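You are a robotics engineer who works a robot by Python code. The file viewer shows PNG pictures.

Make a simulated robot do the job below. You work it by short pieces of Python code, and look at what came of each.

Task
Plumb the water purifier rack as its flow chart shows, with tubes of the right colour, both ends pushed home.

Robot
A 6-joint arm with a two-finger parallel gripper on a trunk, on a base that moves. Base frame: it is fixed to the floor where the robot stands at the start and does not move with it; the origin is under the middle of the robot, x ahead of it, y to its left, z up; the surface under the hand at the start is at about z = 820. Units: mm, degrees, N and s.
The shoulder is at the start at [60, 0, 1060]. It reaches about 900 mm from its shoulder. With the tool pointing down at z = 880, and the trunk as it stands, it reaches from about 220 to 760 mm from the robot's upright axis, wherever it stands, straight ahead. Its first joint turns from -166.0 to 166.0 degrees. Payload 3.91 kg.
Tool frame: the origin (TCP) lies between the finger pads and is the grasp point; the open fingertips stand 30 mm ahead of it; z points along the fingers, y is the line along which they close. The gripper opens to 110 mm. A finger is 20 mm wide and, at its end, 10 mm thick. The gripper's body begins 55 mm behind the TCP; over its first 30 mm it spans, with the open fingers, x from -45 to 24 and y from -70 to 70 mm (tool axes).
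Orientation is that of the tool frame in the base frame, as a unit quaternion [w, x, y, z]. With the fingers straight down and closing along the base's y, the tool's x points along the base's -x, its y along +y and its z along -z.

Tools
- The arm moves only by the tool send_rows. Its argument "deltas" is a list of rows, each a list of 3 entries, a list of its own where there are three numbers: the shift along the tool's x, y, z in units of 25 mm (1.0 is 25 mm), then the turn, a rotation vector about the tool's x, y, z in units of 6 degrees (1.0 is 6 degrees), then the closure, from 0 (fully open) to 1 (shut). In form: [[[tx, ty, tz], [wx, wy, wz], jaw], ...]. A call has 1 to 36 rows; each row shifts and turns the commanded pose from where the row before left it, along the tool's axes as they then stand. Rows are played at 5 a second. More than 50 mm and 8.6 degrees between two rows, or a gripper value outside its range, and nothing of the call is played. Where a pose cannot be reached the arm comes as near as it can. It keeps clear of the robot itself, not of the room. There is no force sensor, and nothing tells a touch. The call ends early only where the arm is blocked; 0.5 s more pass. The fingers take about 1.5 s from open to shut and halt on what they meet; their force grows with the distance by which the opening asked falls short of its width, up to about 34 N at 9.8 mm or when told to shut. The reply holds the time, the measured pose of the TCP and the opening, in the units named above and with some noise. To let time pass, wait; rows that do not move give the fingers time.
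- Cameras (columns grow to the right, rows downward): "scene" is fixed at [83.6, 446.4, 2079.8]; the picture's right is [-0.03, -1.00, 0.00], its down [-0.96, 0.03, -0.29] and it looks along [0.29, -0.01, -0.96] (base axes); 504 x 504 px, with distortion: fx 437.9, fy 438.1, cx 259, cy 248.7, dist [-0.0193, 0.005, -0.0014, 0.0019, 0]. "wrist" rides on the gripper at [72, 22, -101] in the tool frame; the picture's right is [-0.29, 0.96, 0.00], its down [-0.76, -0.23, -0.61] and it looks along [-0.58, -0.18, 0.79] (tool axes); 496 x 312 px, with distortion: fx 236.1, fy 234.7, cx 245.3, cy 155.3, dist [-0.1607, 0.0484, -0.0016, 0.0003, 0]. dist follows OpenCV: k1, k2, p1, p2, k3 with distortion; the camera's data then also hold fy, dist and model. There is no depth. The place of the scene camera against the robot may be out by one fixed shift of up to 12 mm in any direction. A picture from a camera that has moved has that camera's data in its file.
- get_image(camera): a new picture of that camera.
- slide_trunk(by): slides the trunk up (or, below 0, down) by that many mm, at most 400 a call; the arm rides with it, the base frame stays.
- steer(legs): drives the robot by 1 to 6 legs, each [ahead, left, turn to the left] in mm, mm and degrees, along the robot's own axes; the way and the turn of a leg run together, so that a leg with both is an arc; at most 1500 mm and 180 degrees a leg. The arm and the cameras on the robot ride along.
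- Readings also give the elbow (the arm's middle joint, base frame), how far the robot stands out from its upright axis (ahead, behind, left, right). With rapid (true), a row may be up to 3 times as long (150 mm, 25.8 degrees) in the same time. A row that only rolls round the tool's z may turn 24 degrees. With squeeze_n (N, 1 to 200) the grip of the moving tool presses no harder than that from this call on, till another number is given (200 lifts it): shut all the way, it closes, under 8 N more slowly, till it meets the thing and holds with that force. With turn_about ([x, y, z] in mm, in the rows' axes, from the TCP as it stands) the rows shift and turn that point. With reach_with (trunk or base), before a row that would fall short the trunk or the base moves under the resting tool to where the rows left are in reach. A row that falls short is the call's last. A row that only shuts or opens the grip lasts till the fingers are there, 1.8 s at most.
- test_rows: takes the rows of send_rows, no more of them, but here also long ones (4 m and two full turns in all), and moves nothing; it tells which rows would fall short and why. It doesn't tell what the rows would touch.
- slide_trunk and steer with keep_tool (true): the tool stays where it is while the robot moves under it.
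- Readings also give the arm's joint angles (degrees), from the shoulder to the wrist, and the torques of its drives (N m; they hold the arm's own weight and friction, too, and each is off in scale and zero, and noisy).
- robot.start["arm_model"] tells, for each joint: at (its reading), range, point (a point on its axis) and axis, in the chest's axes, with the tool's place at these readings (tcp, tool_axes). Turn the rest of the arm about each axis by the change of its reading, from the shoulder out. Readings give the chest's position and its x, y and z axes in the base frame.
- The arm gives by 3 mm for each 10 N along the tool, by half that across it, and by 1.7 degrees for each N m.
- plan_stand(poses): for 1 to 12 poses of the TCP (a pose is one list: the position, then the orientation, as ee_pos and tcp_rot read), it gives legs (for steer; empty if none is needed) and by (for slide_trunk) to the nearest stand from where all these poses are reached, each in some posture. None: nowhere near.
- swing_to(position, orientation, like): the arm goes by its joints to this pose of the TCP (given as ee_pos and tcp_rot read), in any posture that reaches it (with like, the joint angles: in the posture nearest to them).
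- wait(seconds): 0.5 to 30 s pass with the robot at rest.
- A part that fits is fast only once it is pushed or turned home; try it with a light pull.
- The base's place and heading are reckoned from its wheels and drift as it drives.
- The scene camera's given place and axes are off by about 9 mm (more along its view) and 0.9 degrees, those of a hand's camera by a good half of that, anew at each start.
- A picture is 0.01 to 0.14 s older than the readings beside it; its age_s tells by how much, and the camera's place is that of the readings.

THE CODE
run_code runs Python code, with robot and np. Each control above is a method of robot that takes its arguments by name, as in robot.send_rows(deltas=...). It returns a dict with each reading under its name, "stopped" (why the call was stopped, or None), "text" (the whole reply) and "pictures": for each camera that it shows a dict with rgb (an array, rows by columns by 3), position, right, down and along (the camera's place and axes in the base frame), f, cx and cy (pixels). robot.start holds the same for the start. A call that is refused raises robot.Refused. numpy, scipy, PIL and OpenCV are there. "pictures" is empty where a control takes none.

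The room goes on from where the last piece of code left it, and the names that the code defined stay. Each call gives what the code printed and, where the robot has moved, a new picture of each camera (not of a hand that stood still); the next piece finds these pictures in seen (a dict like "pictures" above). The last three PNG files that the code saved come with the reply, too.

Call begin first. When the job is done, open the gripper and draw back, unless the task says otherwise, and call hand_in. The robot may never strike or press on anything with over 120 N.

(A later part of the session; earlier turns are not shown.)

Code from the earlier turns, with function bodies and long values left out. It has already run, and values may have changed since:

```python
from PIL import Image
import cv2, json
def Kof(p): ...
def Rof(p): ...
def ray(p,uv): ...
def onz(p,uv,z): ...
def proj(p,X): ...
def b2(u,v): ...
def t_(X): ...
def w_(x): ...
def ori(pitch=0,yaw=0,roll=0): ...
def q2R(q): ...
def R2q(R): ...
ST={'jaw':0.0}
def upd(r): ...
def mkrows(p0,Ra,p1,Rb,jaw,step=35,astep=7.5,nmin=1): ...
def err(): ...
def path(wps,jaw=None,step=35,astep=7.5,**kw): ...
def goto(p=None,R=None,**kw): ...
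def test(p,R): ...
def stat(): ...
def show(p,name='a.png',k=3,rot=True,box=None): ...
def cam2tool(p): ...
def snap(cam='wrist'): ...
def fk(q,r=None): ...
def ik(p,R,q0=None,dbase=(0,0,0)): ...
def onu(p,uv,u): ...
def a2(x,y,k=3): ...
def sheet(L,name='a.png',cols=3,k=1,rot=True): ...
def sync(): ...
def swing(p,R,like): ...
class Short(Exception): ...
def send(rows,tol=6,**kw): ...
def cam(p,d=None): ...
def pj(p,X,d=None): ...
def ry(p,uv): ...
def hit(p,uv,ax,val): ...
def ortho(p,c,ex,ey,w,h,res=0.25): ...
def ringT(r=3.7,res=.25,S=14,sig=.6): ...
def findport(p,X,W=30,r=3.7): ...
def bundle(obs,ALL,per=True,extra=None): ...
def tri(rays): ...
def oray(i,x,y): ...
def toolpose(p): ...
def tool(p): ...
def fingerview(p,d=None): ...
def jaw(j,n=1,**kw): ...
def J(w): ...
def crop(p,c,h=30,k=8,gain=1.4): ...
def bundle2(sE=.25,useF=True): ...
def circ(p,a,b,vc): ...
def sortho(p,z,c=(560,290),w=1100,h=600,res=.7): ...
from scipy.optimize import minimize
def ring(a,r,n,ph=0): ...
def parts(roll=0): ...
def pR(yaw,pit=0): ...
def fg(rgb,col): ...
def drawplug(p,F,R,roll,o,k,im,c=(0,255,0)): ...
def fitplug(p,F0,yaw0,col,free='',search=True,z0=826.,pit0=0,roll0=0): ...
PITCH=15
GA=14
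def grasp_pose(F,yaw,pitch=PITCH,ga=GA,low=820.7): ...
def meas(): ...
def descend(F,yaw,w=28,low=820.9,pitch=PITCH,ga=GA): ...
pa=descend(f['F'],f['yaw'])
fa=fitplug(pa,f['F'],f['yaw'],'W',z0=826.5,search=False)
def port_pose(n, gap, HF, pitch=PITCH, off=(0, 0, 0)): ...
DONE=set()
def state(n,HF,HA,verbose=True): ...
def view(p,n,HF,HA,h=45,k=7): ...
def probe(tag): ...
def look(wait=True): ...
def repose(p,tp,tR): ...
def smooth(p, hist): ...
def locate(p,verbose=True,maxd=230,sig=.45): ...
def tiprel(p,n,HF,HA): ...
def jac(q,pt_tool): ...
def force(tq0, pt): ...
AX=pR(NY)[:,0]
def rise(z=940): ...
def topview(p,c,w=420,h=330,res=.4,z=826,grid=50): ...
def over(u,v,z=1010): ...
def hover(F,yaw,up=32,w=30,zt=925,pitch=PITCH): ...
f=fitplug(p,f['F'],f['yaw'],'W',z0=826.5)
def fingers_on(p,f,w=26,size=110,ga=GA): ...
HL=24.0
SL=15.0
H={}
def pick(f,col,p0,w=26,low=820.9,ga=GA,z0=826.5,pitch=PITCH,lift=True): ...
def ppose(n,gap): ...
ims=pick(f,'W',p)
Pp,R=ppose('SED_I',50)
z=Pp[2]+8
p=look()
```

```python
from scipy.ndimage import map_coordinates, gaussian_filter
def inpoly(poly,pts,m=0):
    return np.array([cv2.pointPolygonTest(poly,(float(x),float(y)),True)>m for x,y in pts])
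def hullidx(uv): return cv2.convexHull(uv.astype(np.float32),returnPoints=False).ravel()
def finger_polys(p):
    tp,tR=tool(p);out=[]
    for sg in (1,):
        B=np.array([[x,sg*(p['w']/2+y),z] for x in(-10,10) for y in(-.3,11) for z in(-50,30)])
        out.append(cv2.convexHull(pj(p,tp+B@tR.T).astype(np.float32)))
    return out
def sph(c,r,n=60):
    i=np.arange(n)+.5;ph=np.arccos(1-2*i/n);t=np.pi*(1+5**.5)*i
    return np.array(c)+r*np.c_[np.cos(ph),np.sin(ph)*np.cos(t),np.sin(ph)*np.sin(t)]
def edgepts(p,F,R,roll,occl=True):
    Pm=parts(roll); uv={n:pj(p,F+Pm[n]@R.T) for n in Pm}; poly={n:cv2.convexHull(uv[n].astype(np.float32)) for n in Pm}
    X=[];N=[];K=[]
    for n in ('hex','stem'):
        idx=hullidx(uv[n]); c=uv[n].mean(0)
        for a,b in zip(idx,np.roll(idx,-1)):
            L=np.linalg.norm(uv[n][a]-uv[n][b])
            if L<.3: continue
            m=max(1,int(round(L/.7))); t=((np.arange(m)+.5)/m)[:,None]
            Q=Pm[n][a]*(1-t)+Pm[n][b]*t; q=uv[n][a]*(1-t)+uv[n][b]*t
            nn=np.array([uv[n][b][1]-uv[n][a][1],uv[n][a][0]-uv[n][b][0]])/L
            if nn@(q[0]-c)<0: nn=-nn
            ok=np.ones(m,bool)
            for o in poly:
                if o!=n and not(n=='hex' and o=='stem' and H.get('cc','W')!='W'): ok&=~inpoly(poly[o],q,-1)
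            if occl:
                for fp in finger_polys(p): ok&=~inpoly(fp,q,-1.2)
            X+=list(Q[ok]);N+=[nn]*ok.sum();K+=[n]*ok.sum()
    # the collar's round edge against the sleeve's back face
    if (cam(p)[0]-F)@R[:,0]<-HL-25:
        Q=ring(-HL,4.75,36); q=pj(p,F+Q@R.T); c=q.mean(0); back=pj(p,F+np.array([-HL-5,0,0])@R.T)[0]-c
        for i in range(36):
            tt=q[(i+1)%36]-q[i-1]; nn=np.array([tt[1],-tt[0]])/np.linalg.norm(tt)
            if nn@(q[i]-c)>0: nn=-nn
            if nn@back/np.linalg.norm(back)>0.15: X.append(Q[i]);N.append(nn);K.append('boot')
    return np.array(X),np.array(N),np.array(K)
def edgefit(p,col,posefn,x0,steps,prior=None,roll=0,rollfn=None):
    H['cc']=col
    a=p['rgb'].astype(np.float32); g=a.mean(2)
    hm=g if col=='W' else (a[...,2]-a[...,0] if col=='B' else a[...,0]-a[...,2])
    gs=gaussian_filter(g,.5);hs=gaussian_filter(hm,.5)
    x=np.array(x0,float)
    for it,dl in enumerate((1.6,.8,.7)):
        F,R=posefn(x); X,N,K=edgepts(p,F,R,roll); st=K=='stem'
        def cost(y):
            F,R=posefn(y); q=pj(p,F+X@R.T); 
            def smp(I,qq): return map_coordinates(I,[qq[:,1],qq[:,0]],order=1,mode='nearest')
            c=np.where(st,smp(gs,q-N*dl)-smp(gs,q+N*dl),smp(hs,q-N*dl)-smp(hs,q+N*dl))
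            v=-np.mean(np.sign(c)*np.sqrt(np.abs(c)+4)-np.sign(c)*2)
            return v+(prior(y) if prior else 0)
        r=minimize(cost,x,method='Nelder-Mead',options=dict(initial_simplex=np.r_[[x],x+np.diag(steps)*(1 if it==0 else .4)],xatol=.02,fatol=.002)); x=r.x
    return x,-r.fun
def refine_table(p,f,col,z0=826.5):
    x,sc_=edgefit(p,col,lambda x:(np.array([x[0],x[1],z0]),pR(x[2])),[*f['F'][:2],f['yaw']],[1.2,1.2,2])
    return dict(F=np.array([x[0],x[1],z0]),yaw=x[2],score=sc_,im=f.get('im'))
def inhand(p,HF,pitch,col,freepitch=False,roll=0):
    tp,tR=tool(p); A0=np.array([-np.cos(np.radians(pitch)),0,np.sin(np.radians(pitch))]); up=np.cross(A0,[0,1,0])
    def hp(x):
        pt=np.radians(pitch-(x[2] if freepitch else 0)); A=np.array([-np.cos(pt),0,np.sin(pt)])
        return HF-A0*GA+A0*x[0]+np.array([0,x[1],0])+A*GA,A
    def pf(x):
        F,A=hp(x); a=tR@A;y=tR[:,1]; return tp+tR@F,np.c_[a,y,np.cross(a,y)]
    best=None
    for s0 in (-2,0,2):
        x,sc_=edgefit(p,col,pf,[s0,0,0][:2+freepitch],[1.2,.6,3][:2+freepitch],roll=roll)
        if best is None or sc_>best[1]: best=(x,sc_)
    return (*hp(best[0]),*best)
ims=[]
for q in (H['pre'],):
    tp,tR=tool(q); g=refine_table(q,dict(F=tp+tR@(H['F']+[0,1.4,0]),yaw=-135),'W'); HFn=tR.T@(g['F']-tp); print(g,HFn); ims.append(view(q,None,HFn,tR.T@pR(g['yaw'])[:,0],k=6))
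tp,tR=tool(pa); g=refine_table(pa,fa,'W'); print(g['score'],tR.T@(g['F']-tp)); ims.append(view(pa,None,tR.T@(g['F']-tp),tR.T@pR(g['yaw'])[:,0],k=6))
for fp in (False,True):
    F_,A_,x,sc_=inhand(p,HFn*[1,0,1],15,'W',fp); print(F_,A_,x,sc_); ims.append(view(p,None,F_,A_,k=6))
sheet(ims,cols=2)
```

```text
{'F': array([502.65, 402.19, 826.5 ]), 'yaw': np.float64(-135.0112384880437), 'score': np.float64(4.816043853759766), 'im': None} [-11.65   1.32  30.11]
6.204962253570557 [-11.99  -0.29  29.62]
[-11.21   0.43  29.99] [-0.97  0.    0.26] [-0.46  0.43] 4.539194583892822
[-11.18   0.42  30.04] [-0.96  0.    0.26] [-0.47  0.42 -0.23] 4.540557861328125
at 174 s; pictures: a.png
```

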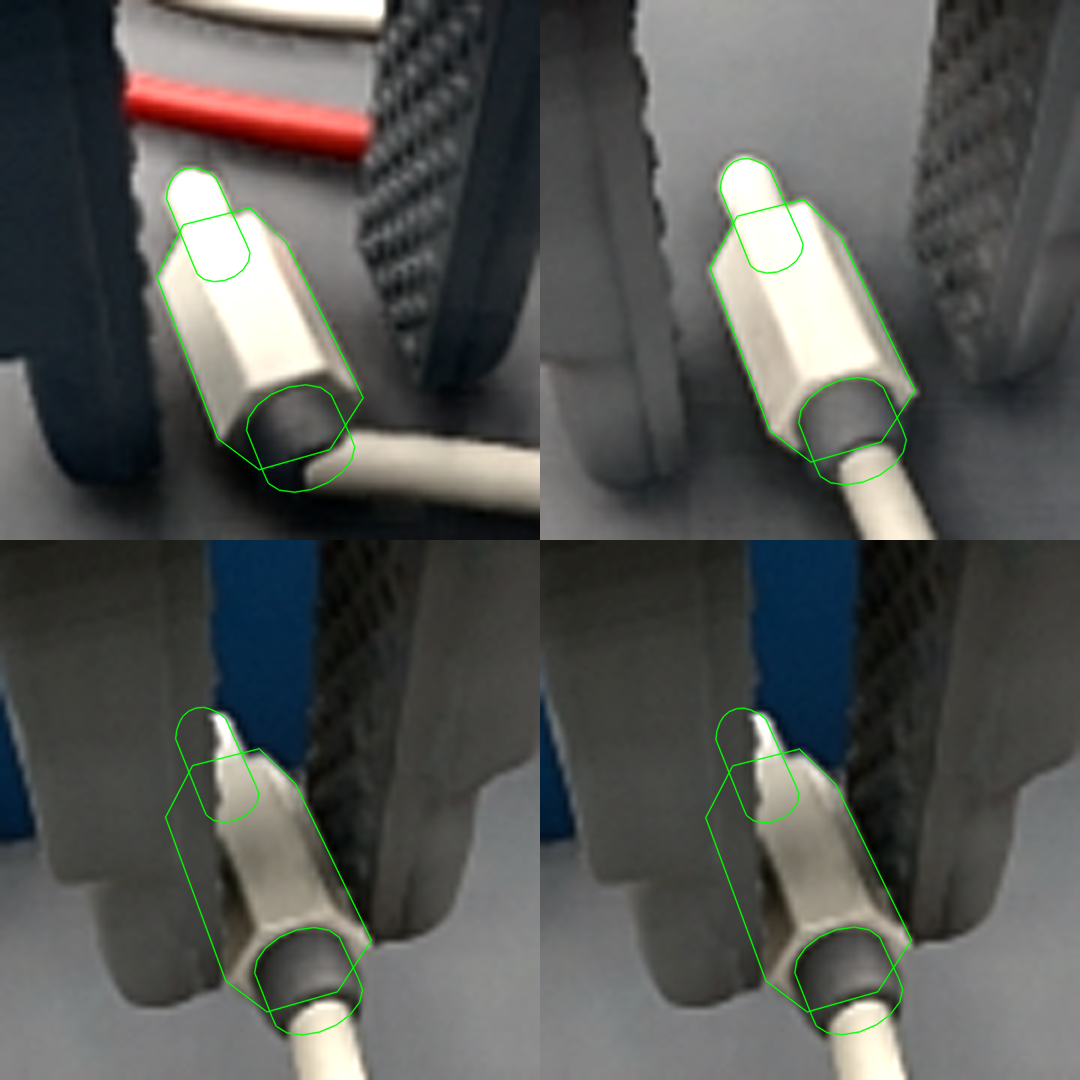

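```python
LOG={}
def align(n,aim=(0.,0.3)):
    hist=[]
    for k,gap in enumerate((27,23,20)):
        Pp,R=ppose(n,gap); e=(tool(ps)[0]-hist[-1]['cp']) if hist else 0
        goto(Pp-e+[0,*aim],R,step=10); p=look()
        if k==0:
            F_,A_,x,sc_=inhand(p,H['F']*[1,0,1],H['pitch'],H['col']); print('in hand',F_,x,round(sc_,2),'w',ST['w'])
            if np.abs(x[0])<3 and abs(x[1])<1.2: H['F']=F_*[1,.6,1]
            else: print('  (not used)')
        ps=locate(smooth(p,hist),k==2); hist.append(p)
    tip=tiprel(ps,n,H['F'],H['A']); print('tip',tip)
    goto(ST['cp']+AX*(-2.5-tip[0])-[0,tip[1]-aim[0],tip[2]-aim[1]]); p=look(); ps=locate(smooth(p,hist),False); hist.append(p)
    tip=tiprel(ps,n,H['F'],H['A']); print('tip',tip)
    H['tq0']=np.mean([h['tq'] for h in hist[1:]],0); H['c0']=ST['cp']-AX*tip[0]   # command at which the tip meets the face
    return view(ps,n,H['F'],H['A'],k=5)
def step_to(n,d,step=3):
    goto(H['c0']+AX*d,tol=16,step=step); p=look(); ps=locate(smooth(p,[]),False); Fo=force(H['tq0'],H['F']+H['A']*SL); tip=tiprel(ps,n,H['F'],H['A'])
    print('  cmd %.1f'%d,'tip',tip.round(1),'F',Fo.round(1),'w',ST['w']); return tip,Fo,ps
def push(n):
    for d in (2,5,8):
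        tip,Fo,ps=step_to(n,d)
        if Fo[0]>6.5 or np.linalg.norm(Fo)>10:
            im=view(ps,n,H['F'],H['A'],k=5); print('BLOCKED'); step_to(n,-4); return False,[im]
    for d in (13,17,20,23,25,27,29):
        tip,Fo,ps=step_to(n,d)
        if np.linalg.norm(Fo)>21: break
    ims=[view(ps,n,H['F'],H['A'],k=5)]
    F_,A_,x,sc_=inhand(ps,H['F']*[1,0,1],H['pitch'],H['col']); depth=tip[0]+x[0]; print('slip',x,'depth',round(depth,1))
    dn=min(tip[0],17.5)
    step_to(n,dn,4); tip2,F2,ps=step_to(n,dn-2.5); step_to(n,dn+.5)
    ok=depth>14 and F2[0]<-2.5 and tip2[0]>tip[0]-1.6
    LOG[n]=dict(depth=round(depth,1),push=round(Fo[0],1),pull=round(F2[0],1),ok=ok); print(n,LOG[n])
    return ok,ims
def release(n,w=24):
    jaw(J(w)); p=look(); DONE.add(n); im=crop(p,(240,128),45,5,1.3)[0]
    path([(ST['cp']+[-4,0,20],None,10),(ST['cp']+[-25,0,55],None,20)]); return im
def insert(n):
    ims=[align(n)]; ok,i2=push(n); ims+=i2
    if ok: ims.append(release(n))
    sheet(ims,'b.png',cols=3); return ok
H['F']=HFn*[1,0,1]
insert('SED_I')
```

```text
in hand [-11.01   0.48  29.94] [-0.66  0.48] 4.58 w 13.5
  ports [('CAR_I', [-0.2, -1.8]), ('CAR_O', [-0.5, -1.8]), ('PUM_I', [-1.2, -1.8])]
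tip [-4.56  0.3   0.64]
tip [-2.78 -0.06 -0.54]
  cmd 2.0 tip [ 1.  -0.3  0.4] F [ 0.3 -0.2 -0.3] w 13.5
  cmd 5.0 tip [2.8 0.6 1.3] F [ 1.4  1.3 -1.5] w 13.5
  cmd 8.0 tip [4.5 0.6 1.4] F [ 4.8  1.2 -1.6] w 13.5
  cmd 13.0 tip [9.2 0.6 1.2] F [ 7.3  0.5 -2.2] w 13.5
  cmd 17.0 tip [12.3  0.4  1.4] F [ 9.4 -0.5 -2.3] w 13.5
  cmd 20.0 tip [15.   0.8  0.7] F [10.6 -0.4 -2.4] w 13.5
  cmd 23.0 tip [14.7  0.5  1. ] F [18.1  0.5 -2.1] w 13.5
  cmd 25.0 tip [14.8  0.5  0.8] F [22.3  0.1 -2.7] w 13.5
slip [-0.27  0.46] depth 14.6
  cmd 14.8 tip [14.8  0.6  1. ] F [-1.3 -1.6 -1.8] w 13.5
  cmd 12.3 tip [14.6  0.5  1. ] F [-9.6 -0.9  1.7] w 13.5
  cmd 15.3 tip [14.7  0.6  0.8] F [-2.   0.6 -0.6] w 13.5
SED_I {'depth': np.float64(14.6), 'push': np.float64(22.3), 'pull': np.float64(-9.6), 'ok': np.True_}
at 194 s; pictures: scene, wrist, b.png
```

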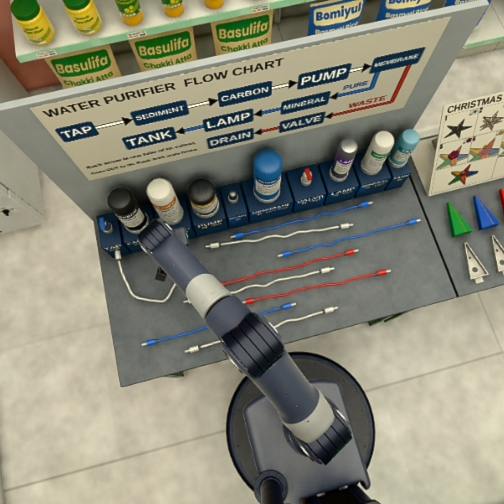

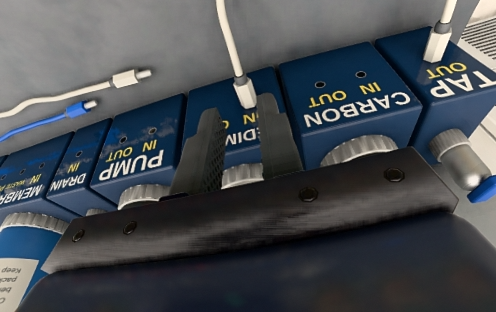

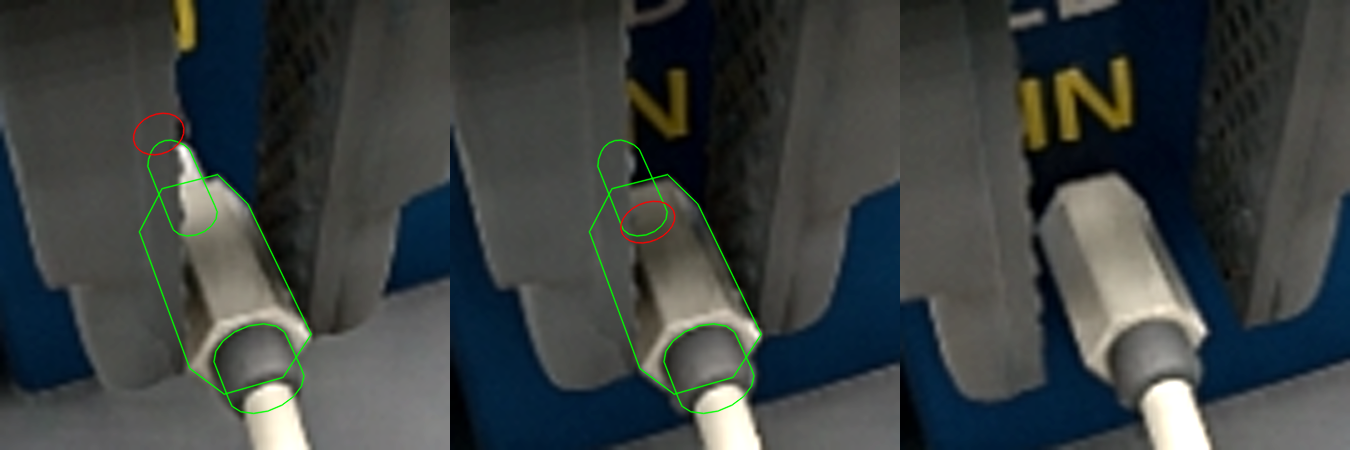

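```python
def pxtool(p,uv,ax,val):
    o,dd=ry(p,uv);tp,tR=tool(p);o=tR.T@(o-tp);dd=dd@tR; return o+dd*((val-o[ax])/dd[:,ax])[:,None]
print(pxtool(p,[(411,147),(72,222),(458,202),(44,268),(75,218)],0,24))
def over(u,v,z=1040,pitch=-12):
    rise(); goto([u,v,z],ori(pitch,15),jaw=0.0); return look()
def mosaic(ps,c=(450,290),w=1000,h=400,res=.55):
    acc=0;ws=0
    for p in ps:
        im,G=ortho(p,[c[0],c[1],825],[0,-1,0],[-1,0,0],w,h,res)
        uv=pj(p,G.reshape(-1,3)).reshape(*G.shape[:2],2).astype(np.float32)
        wt=cv2.remap(WM,uv[...,0],uv[...,1],cv2.INTER_LINEAR); o,Rc=cam(p); dd=G-o; dist=np.linalg.norm(dd,axis=2)
        wt=wt*((dd@Rc[:,2])/dist>.55)*(200/dist)**24
        acc=acc+im*wt[...,None];ws=ws+wt
    im=(acc/(ws[...,None]+1e-20)).astype(np.uint8)
    for v in range(int(np.ceil((c[1]-w/2)/50))*50,int(c[1]+w/2),50):
        x=int((c[1]+w/2-v)/res); cv2.putText(im,str(v),(x-14,im.shape[0]-6),0,.45,(255,255,0),1)
        for u in range(int(np.ceil((c[0]-h/2)/50))*50,int(c[0]+h/2),50):
            y=int((c[0]+h/2-u)/res); cv2.drawMarker(im,(x,y),(255,255,0),cv2.MARKER_CROSS,5,1); cv2.putText(im,str(u),(2,y+4),0,.45,(255,255,0),1)
    return im
WM=np.zeros((312,496),np.float32); WM[2:-2,2:-2]=1
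cv2.fillPoly(WM,[np.array([(0,312),(20,275),(60,215),(100,170),(148,120),(172,145),(160,195),(355,150),(325,110),(324,68),(380,85),(425,135),(455,140),(470,200),(496,225),(496,312)])],0)
def survey(vs=(560,300,40),u=440):
    ps=[over(u,v,1060,-8) for v in vs]; Image.fromarray(mosaic(ps)).save('a.png'); return ps
ps=survey()
```

```text
[[ 24.    54.24 -57.01]
 [ 24.   -52.18 -58.27]
 [ 24.    53.98 -75.45]
 [ 24.   -51.65 -74.86]
 [ 24.   -51.89 -56.6 ]]
at 202 s; pictures: scene, wrist, a.png
```

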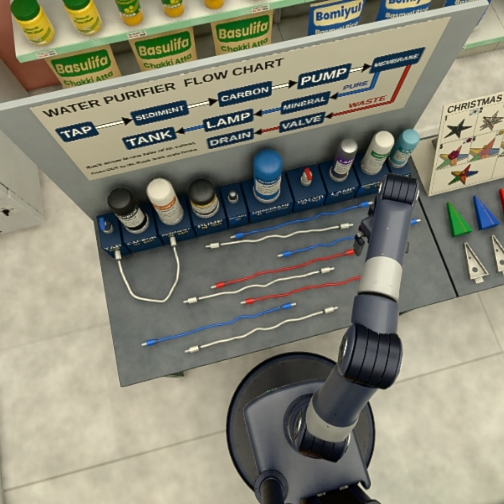

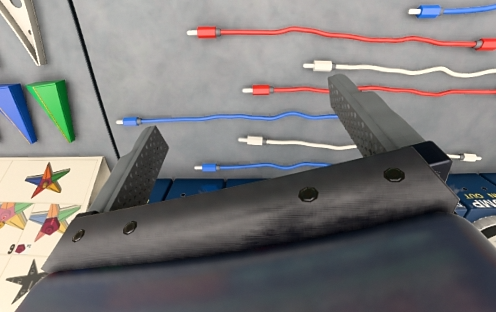

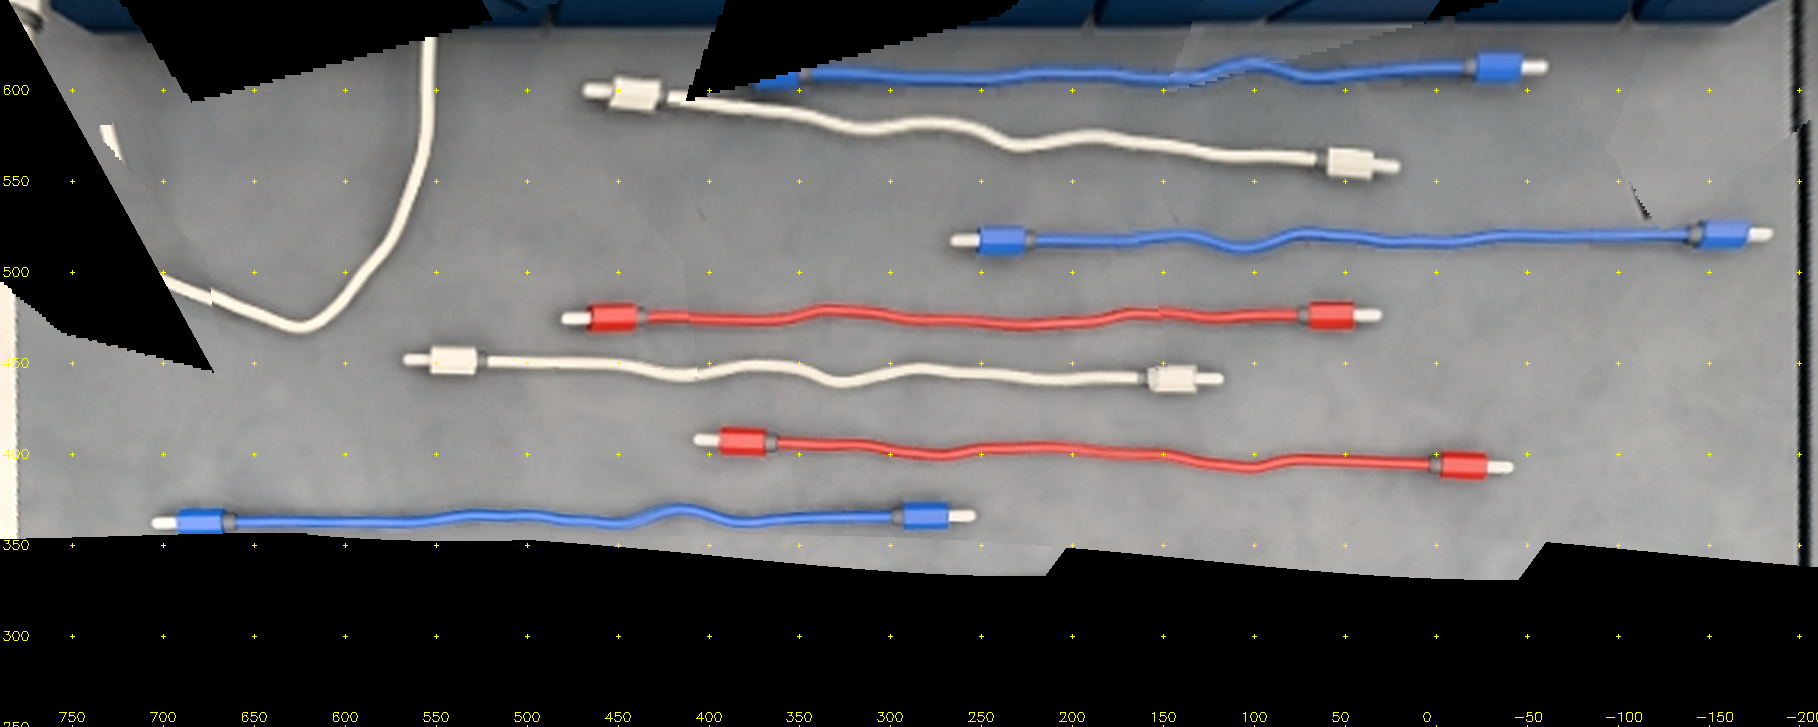

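```python
def travel(p1,R1,yaw,zt=945,**kw):
    zt=max(ST['cp'][2],zt); y0=np.degrees(np.arctan2(-ST['cR'][1,0],-ST['cR'][0,0])); wps=[]
    if ST['cp'][2]<zt-1: wps.append(([*ST['cp'][:2],zt],None,25))
    z2=max(min(zt,980),p1[2])
    if abs(y0-yaw)>120: wps.append(([*(ST['cp'][:2]+np.array(p1[:2]))/2,zt],ori(5,(y0+yaw)/2)))
    wps+=[([*p1[:2],z2],R1),(p1,R1,25)]
    return path(wps,**kw)
R=ori(0,90)
travel([571,440,895],R,90,jaw=J(76)); p=look(); stat()
Image.fromarray(topview(p,(590,420),160,130,.17,z=826,grid=10)).save('a.png')
```

```text
p [570.9  441.18 893.4 ] err [-0.1   1.18 -1.6 ] [-0.14  0.18 -0.15] w 75.8 J [-14.6, 47.0, 0.0, 63.1, 0.0, 70.0, -74.7] t 206.4
at 206 s; pictures: scene, wrist, a.png
```

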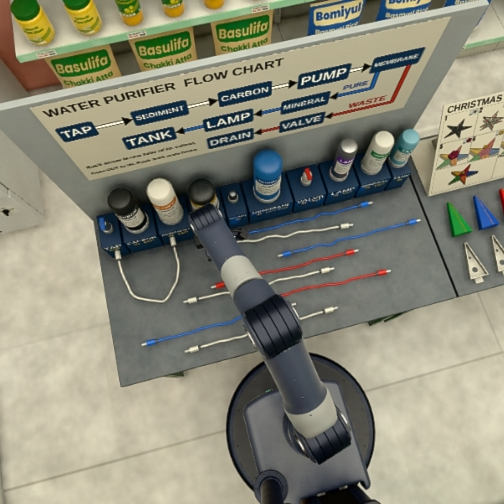

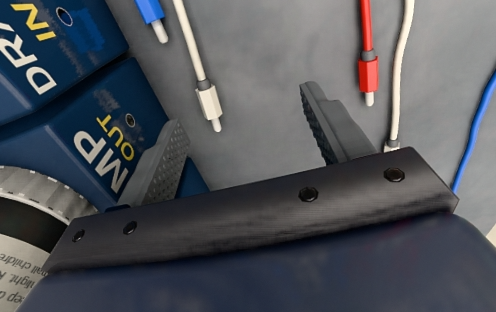

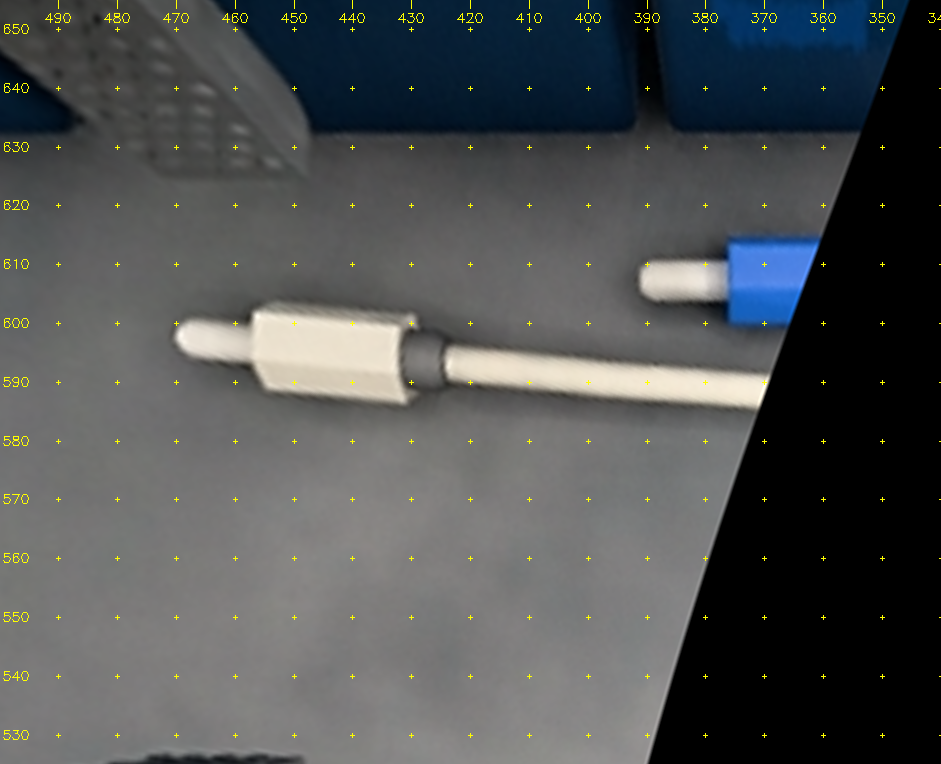

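```python
path([([568.5,441,865],None,15),([568.5,441,853],None,6)]); stat()
goto([546,441,853],step=6); jaw(J(17)); jaw(J(30)); goto([546,441,885],step=15)
def acquire(F,yaw,col,w=26,zt=925,up=32,pitch=PITCH,name='a.png'):
    p=hover(F,yaw,up=up,w=max(w,36),zt=zt,pitch=pitch)
    f=fitplug(p,F,yaw,col,z0=826.5); g=refine_table(p,f,col); print('region',f['F'],round(f['yaw'],1),round(f['score']),'edge',g['F'],round(g['yaw'],1),round(g['score'],2))
    c=pj(p,g['F'])[0]; im,o=crop(p,c,50,6,1.0); drawplug(p,g['F'],pR(g['yaw']),0,np.array(o),6,im)
    sheet([im[::-1,::-1],fingers_on(p,g,w)],name,cols=2,rot=False); return g,p
g,p=acquire([547,455],90,'W',zt=885)
```

```text
p [568.62 442.42 850.5 ] err [ 0.12  1.42 -2.5 ] [-0.14  0.18 -0.15] w 75.8 J [-14.6, 49.9, 0.0, 65.7, 0.0, 64.6, -74.6] t 207.8
region [544.25 454.08 826.5 ] 98.4 335 edge [544.35 453.6  826.5 ] 98.6 6.05
at 217 s; pictures: scene, wrist, a.png
```

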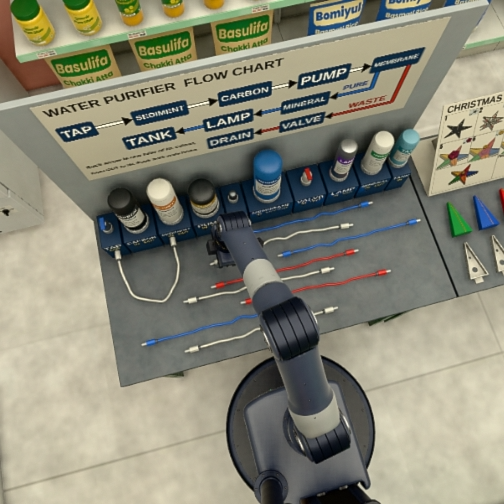

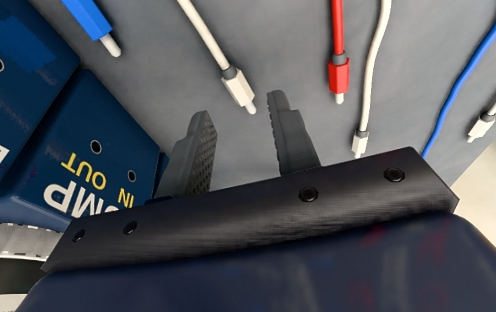

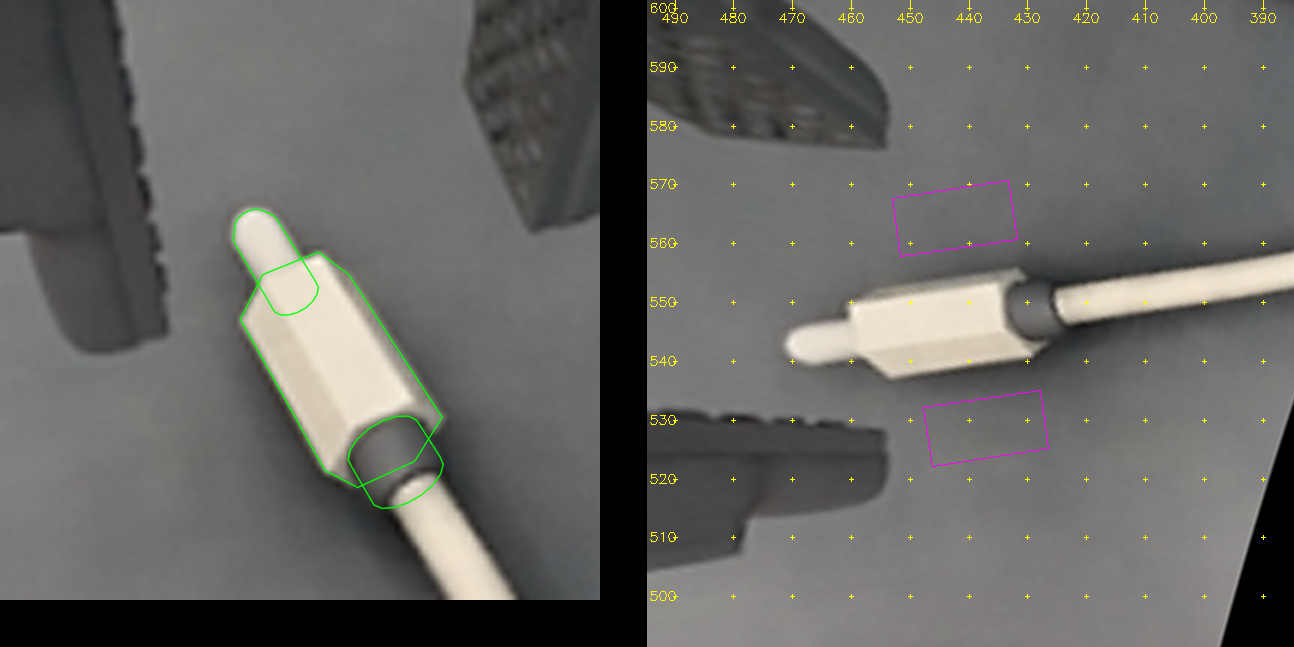

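```python
def pick(f,col,p0,w=26,low=820.9,ga=GA,z0=826.5,pitch=PITCH,lift=45):
    Pp,R=grasp_pose(f['F'],f['yaw'],pitch,ga,low); hist=[p0]
    goto(Pp+[0,0,18],R,jaw=J(max(w,30)),step=12); p=look(); ps=smooth(p,hist); hist.append(p)
    f=refine_table(ps,f,col,z0)
    Pp,R=grasp_pose(f['F'],f['yaw'],pitch,ga,low); e=tool(ps)[0]-p['cp']
    if w<28: jaw(J(w))
    goto(Pp-e+[0,0,8],R,jaw=J(w),step=8); p=look(); ps=smooth(p,hist); hist.append(p); tq0=p['tq']; e=tool(ps)[0]-p['cp']
    goto(Pp-e+[0,0,3],R,step=4); p=look(); ps=smooth(p,hist); hist.append(p); e=tool(ps)[0]-p['cp']; F1=force(tq0,np.array([0,0,30.]))
    goto(Pp-e,R,step=4); p=look(); ps=smooth(p,hist[1:]); F2=force(tq0,np.array([0,0,30.]))
    fa=refine_table(ps,f,col,z0); tp,tR=tool(ps)
    HF=tR.T@(fa['F']-tp); HA=tR.T@pR(fa['yaw'])[:,0]; print('pre-close HF',HF,'HA',HA,'score',round(fa['score'],1),'off',e,'F',F1.round(1),F2.round(1))
    i0=view(ps,None,HF,HA,k=5)
    HF[1]=0; HA=np.array([-np.cos(np.radians(pitch)),0,np.sin(np.radians(pitch))])
    jaw(1.0); p=look(); w1=ST['w']; H.update(F=HF,A=HA,col=col,pitch=pitch,pre=ps)
    ims=[i0,view(p,None,HF,HA,k=5)]
    if lift:
        goto(ST['cp']+[0,0,lift],step=12); p=look(); ims.append(view(p,None,HF,HA,k=5))
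    print('width',w1,ST['w'])
    if not 11<ST['w']<15: sheet(ims,cols=3); raise Short('grip')
    return ims
def align(n,aim=(0.2,0.6)):
    hist=[]
    for k,gap in enumerate((27,23,20)):
        Pp,R=ppose(n,gap); e=(tool(ps)[0]-hist[-1]['cp']) if hist else 0
        goto(Pp-e+[0,*aim],R,step=10); p=look()
        if k==0:
            F_,A_,x,sc_=inhand(p,H['F']*[1,0,1],H['pitch'],H['col']); print('in hand',F_,x,round(sc_,2),'w',ST['w'])
            if np.abs(x[0])<3 and abs(x[1])<1.2: H['F']=F_*[1,.6,1]
            else: print('  (not used)')
        ps=locate(smooth(p,hist),k==2); hist.append(p)
    tip=tiprel(ps,n,H['F'],H['A']); print('tip',tip)
    for uu in (-3.2,-2.2,-1.8):
        goto(ST['cp']+AX*max(0,uu-tip[0])-.8*np.array([0,tip[1]-aim[0],tip[2]-aim[1]])); p=look(); ps=locate(smooth(p,hist),False); hist.append(p)
        tip=tiprel(ps,n,H['F'],H['A']); print('tip',tip)
        if np.hypot(tip[1]-aim[0],tip[2]-aim[1])<.55: break
    H['tq0']=np.mean([h['tq'] for h in hist[1:]],0); H['c0']=ST['cp']-AX*tip[0]
    return view(ps,n,H['F'],H['A'],k=5)
ims=pick(g,'W',p,lift=70)
Pp,R=ppose('CAR_I',42)
path([([565,520,945],ori(15,88),18),([570,620,945],ori(15,70),18),([572,660,935],ori(15,20),15),(Pp+[0,0,20],R,12),(Pp,R,10)]); p=look(); stat()
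sheet(ims+[view(p,None,H['F'],H['A'],k=5)],cols=4)
```

```text
pre-close HF [-14.43   0.01  30.78] HA [-0.97 -0.    0.25] score 5.6 off [-0.53 -0.05 -0.63] F [ 0.1 -0.2  0.5] [ 0.   0.2 -0.3]
width 13.5 13.5
p [569.31 654.62 893.1 ] err [-0.81  0.21 -2.66] [-0.23 -0.13 -0.12] w 13.5 J [-36.1, 54.6, 0.0, 50.0, -10.0, 63.7, 40.2] t 231.5
at 231 s; pictures: scene, wrist, a.png
```

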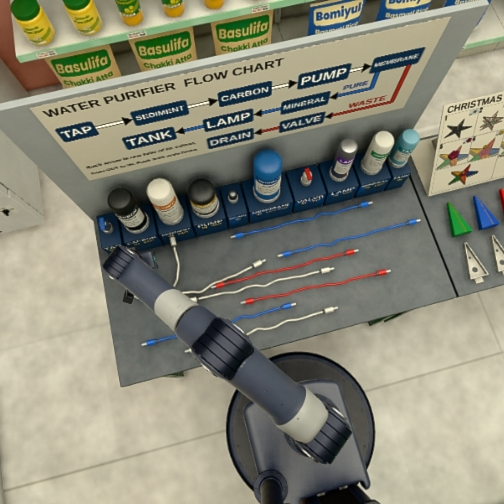

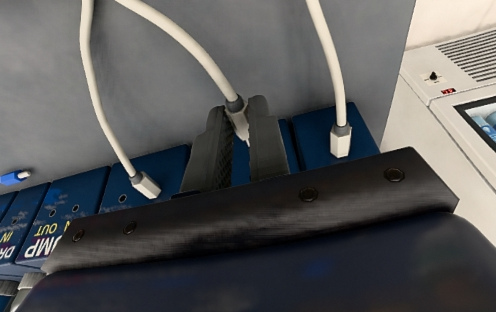

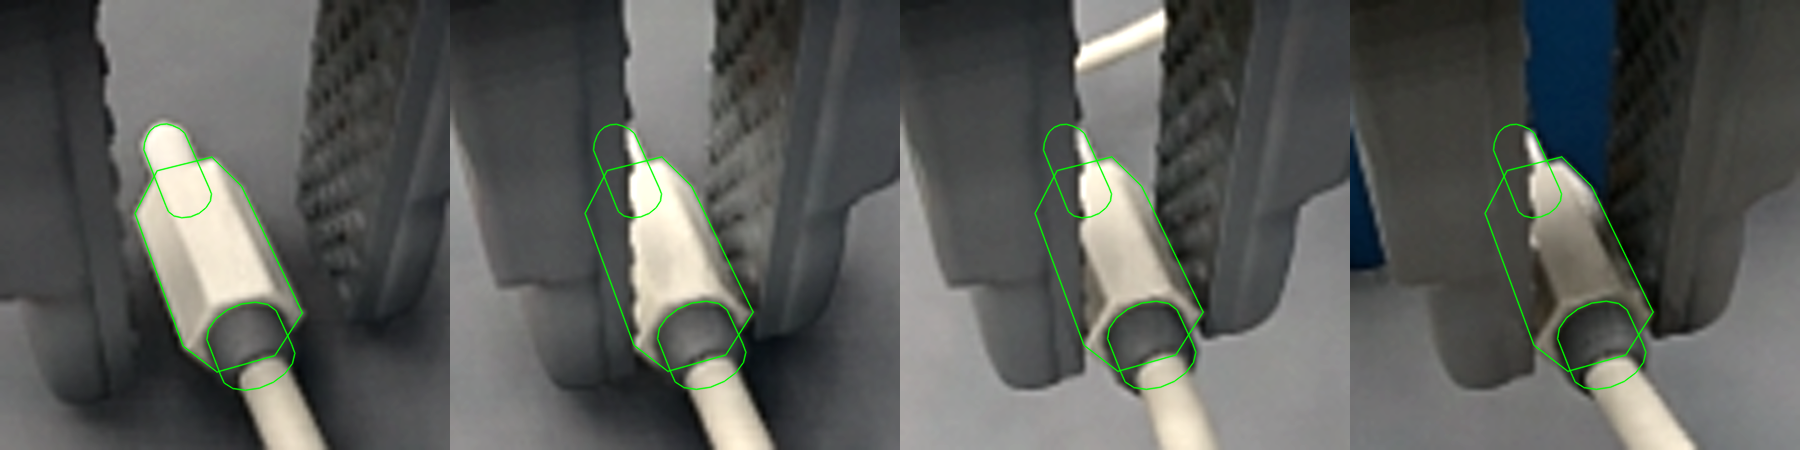

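```python
ok=insert('CAR_I')
if ok:
    p=over(500,340,1000,-8); Image.fromarray(topview(p,(510,380),500,300)).save('a.png')
```

```text
in hand [-14.31   0.22  30.74] [-0.13  0.22] 4.52 w 13.5
  ports []
tip [-4.72 -0.45  1.05]
tip [-3.12  0.05  0.86]
  cmd 2.0 tip [ 2.4 -0.3  0.8] F [-0.2 -0.1  0.1] w 13.5
  cmd 5.0 tip [ 4.8 -0.6  0.8] F [2.9 0.9 0.7] w 13.5
  cmd 8.0 tip [ 7.2 -0.3  0.3] F [3.2 0.4 1.5] w 13.5
  cmd 13.0 tip [10.5 -0.7  0.3] F [7.7 1.7 2.7] w 13.5
  cmd 17.0 tip [11.9 -0.7  0.3] F [12.8  1.5  0.6] w 13.5
  cmd 20.0 tip [15.5 -1.1  0.4] F [10.8  2.9  1.2] w 13.5
  cmd 23.0 tip [15.4 -0.5  0.4] F [16.7  4.   1. ] w 13.5
  cmd 25.0 tip [16.  -1.1  0.4] F [20.9  3.6  0.6] w 13.5
slip [-0.14  0.26] depth 15.8
  cmd 16.0 tip [15.6 -1.   0.3] F [2.7 1.7 1.8] w 13.5
  cmd 13.5 tip [15.6 -0.4  1. ] F [-3.3  0.4  2.8] w 13.5
  cmd 16.5 tip [15.6 -1.   0.5] F [2.6 1.6 1.7] w 13.5
CAR_I {'depth': np.float64(15.8), 'push': np.float64(20.9), 'pull': np.float64(-3.3), 'ok': np.True_}
at 254 s; pictures: scene, wrist, b.png, a.png
```

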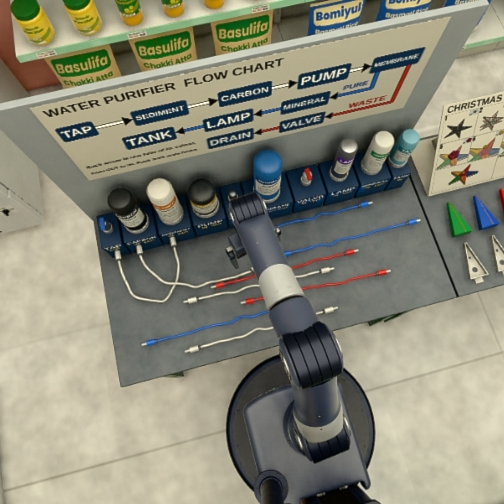

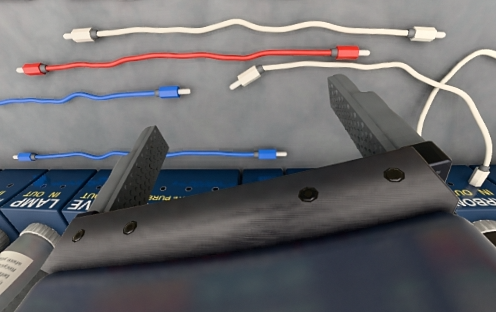

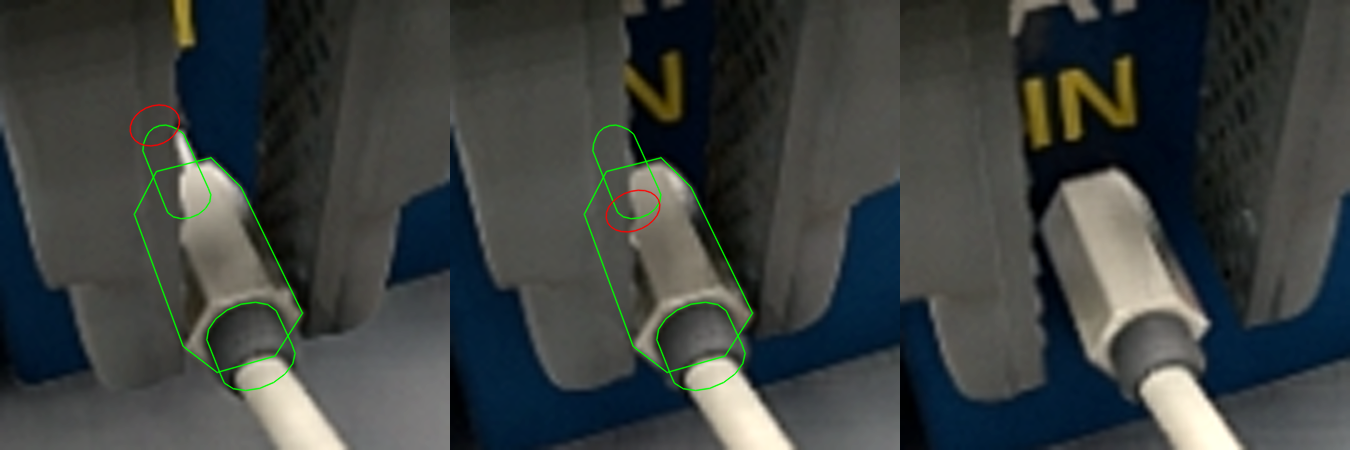

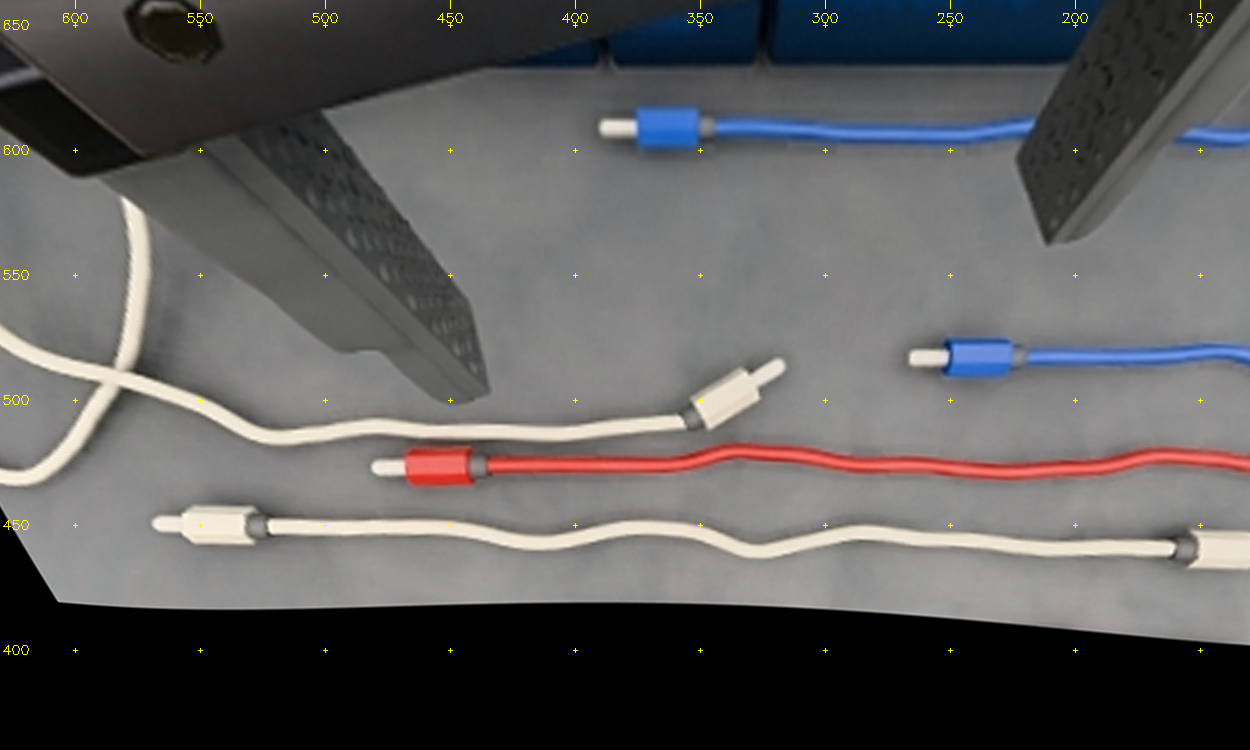

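```python
def shift(f,ga,dxy,dyaw=0,w=22,lift=8,side=0,pitch=0):
    Pp,R=grasp_pose(f['F']+pR(f['yaw'])[:,1]*side,f['yaw'],pitch,ga,821.5)
    goto(Pp+[0,0,20],R,jaw=J(w),step=15); p=look(); e=(tool(p)[0]+p['tp'])/2-p['cp']; e[2]=-.8; tq0=p['tq']
    goto(Pp-e,R,step=5); p=look(); print('F down',force(tq0,np.array([0,0,30.])).round(1),e)
    jaw(J(8)); print('w',ST['w']); R2=ori(pitch,f['yaw']+dyaw); G=Pp-e+R[:,2]*30; P2=G+[*dxy,0]-R2[:,2]*30
    path([(Pp-e+[0,0,lift],R,6),(P2+[0,0,lift],R2,10),(P2+[0,0,.5],R2,4)]); jaw(J(26)); goto(P2+[0,0,32],step=15)
    return (G+[*dxy,0]+pR(f['yaw']+dyaw)[:,0]*ga)[:2],f['yaw']+dyaw
g,p=acquire([507,329],-58,'W'); 
Image.fromarray(fingers_on(p,g,22,ga=2)).save('b.png')
```

```text
region [506.9  330.25 826.5 ] -58.8 217 edge [506.72 330.9  826.5 ] -59.3 5.83
at 258 s; pictures: scene, wrist, a.png, b.png
```

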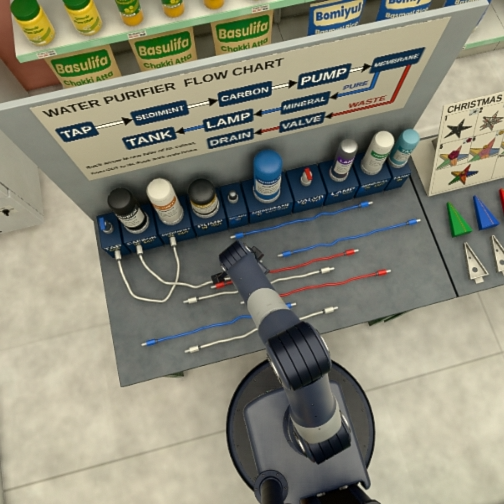

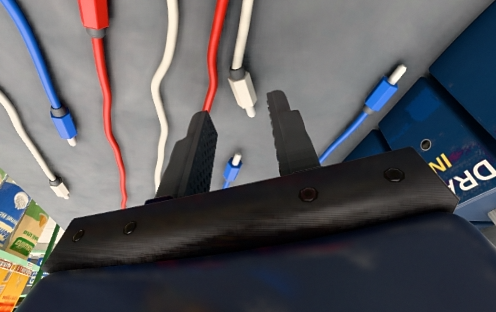

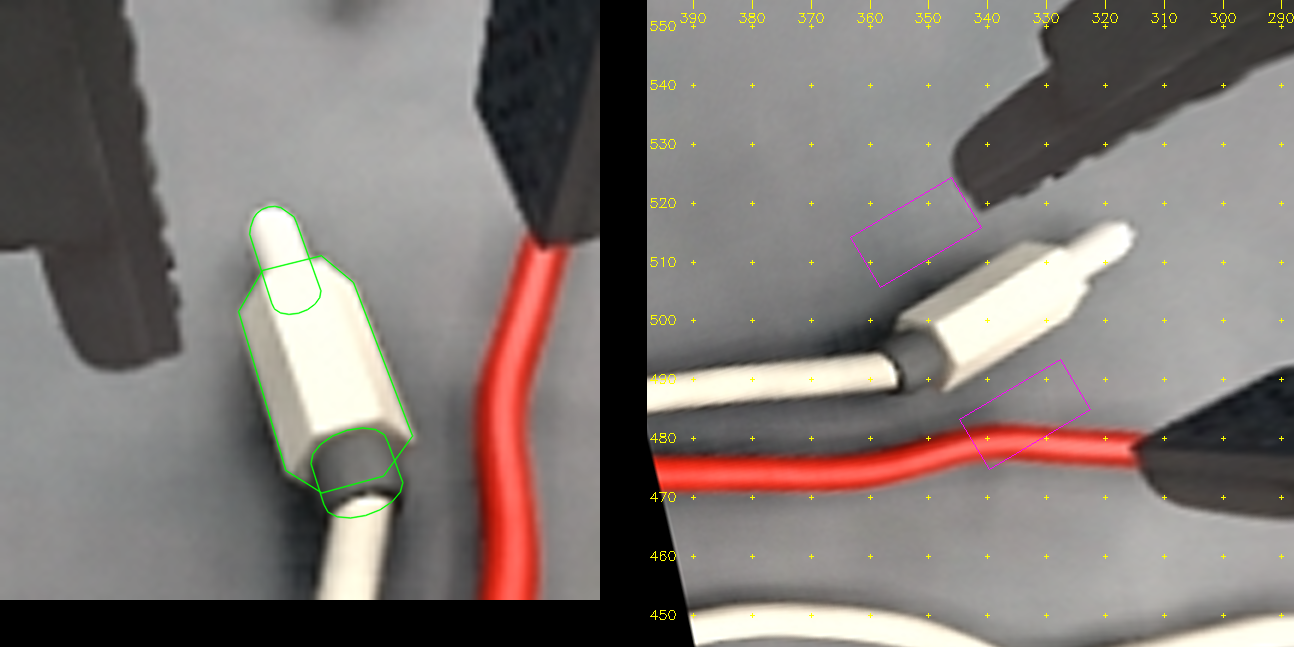

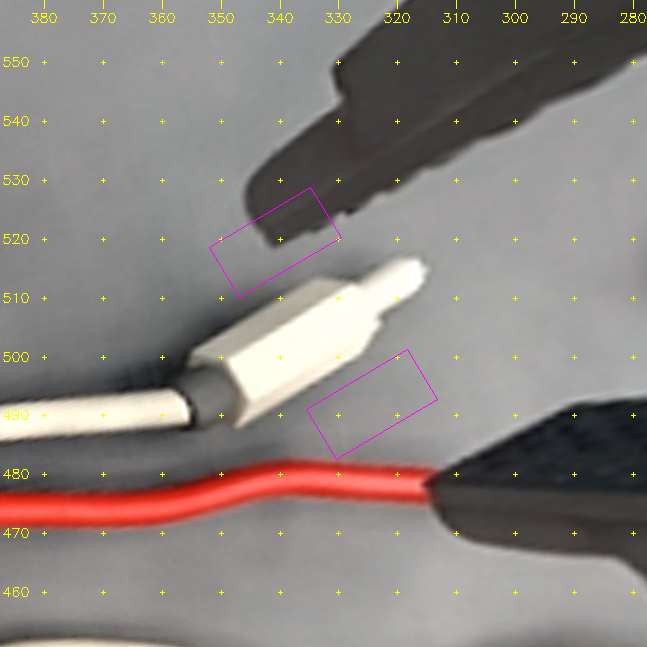

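```python
F_,y_=shift(g,1.5,(25,8),0,w=22,side=1)
g,p=acquire(F_,y_,'W',zt=885)
```

```text
F down [-0.4  0.2  1. ] [-0.96  0.5  -0.8 ]
w 13.8
region [532.01 338.26 826.5 ] -52.7 156 edge [531.85 339.09 826.5 ] -53.5 5.72
at 267 s; pictures: scene, wrist, a.png
```

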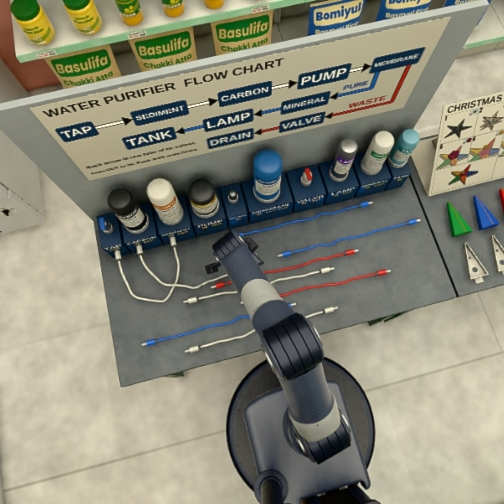

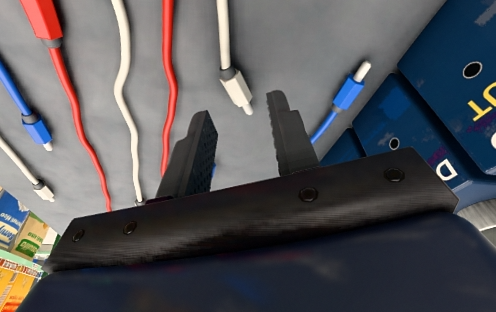

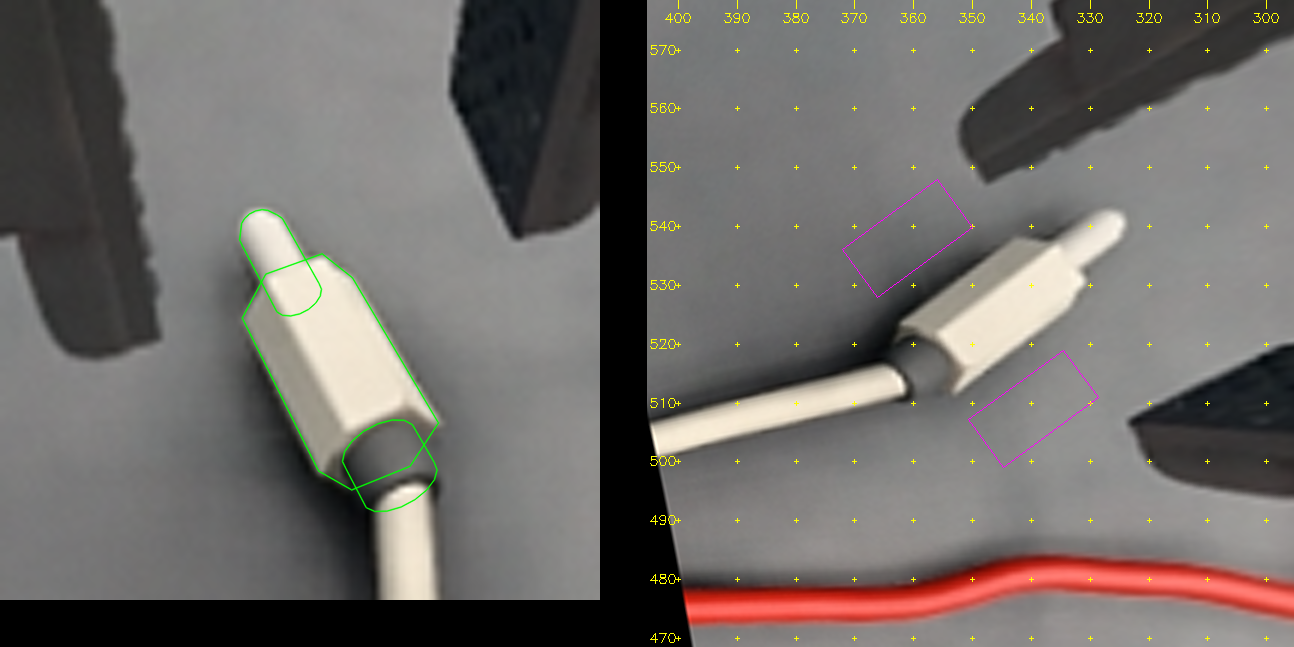

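```python
ims=pick(g,'W',p,lift=60)
Pp,R=ppose('SED_O',42)
path([([560,420,925],ori(15,-35),15),([568,500,920],ori(15,-5),15),(Pp+[0,0,12],R,12),(Pp,R,10)]); p=look(); stat()
sheet(ims+[view(p,None,H['F'],H['A'],k=5)],cols=4)
```

```text
pre-close HF [-11.84   0.24  30.24] HA [-0.97  0.    0.26] score 5.7 off [-1.69 -0.47 -1.02] F [-0.1 -0.3  0.2] [-0.2  0.2  0.2]
width 13.8 13.8
p [571.51 519.52 896.6 ] err [-1.9   0.26  0.67] [-0.19  0.21 -0.11] w 13.8 J [-24.2, 44.1, 0.0, 68.9, -7.8, 53.7, 28.5] t 279.5
at 280 s; pictures: scene, wrist, a.png
```

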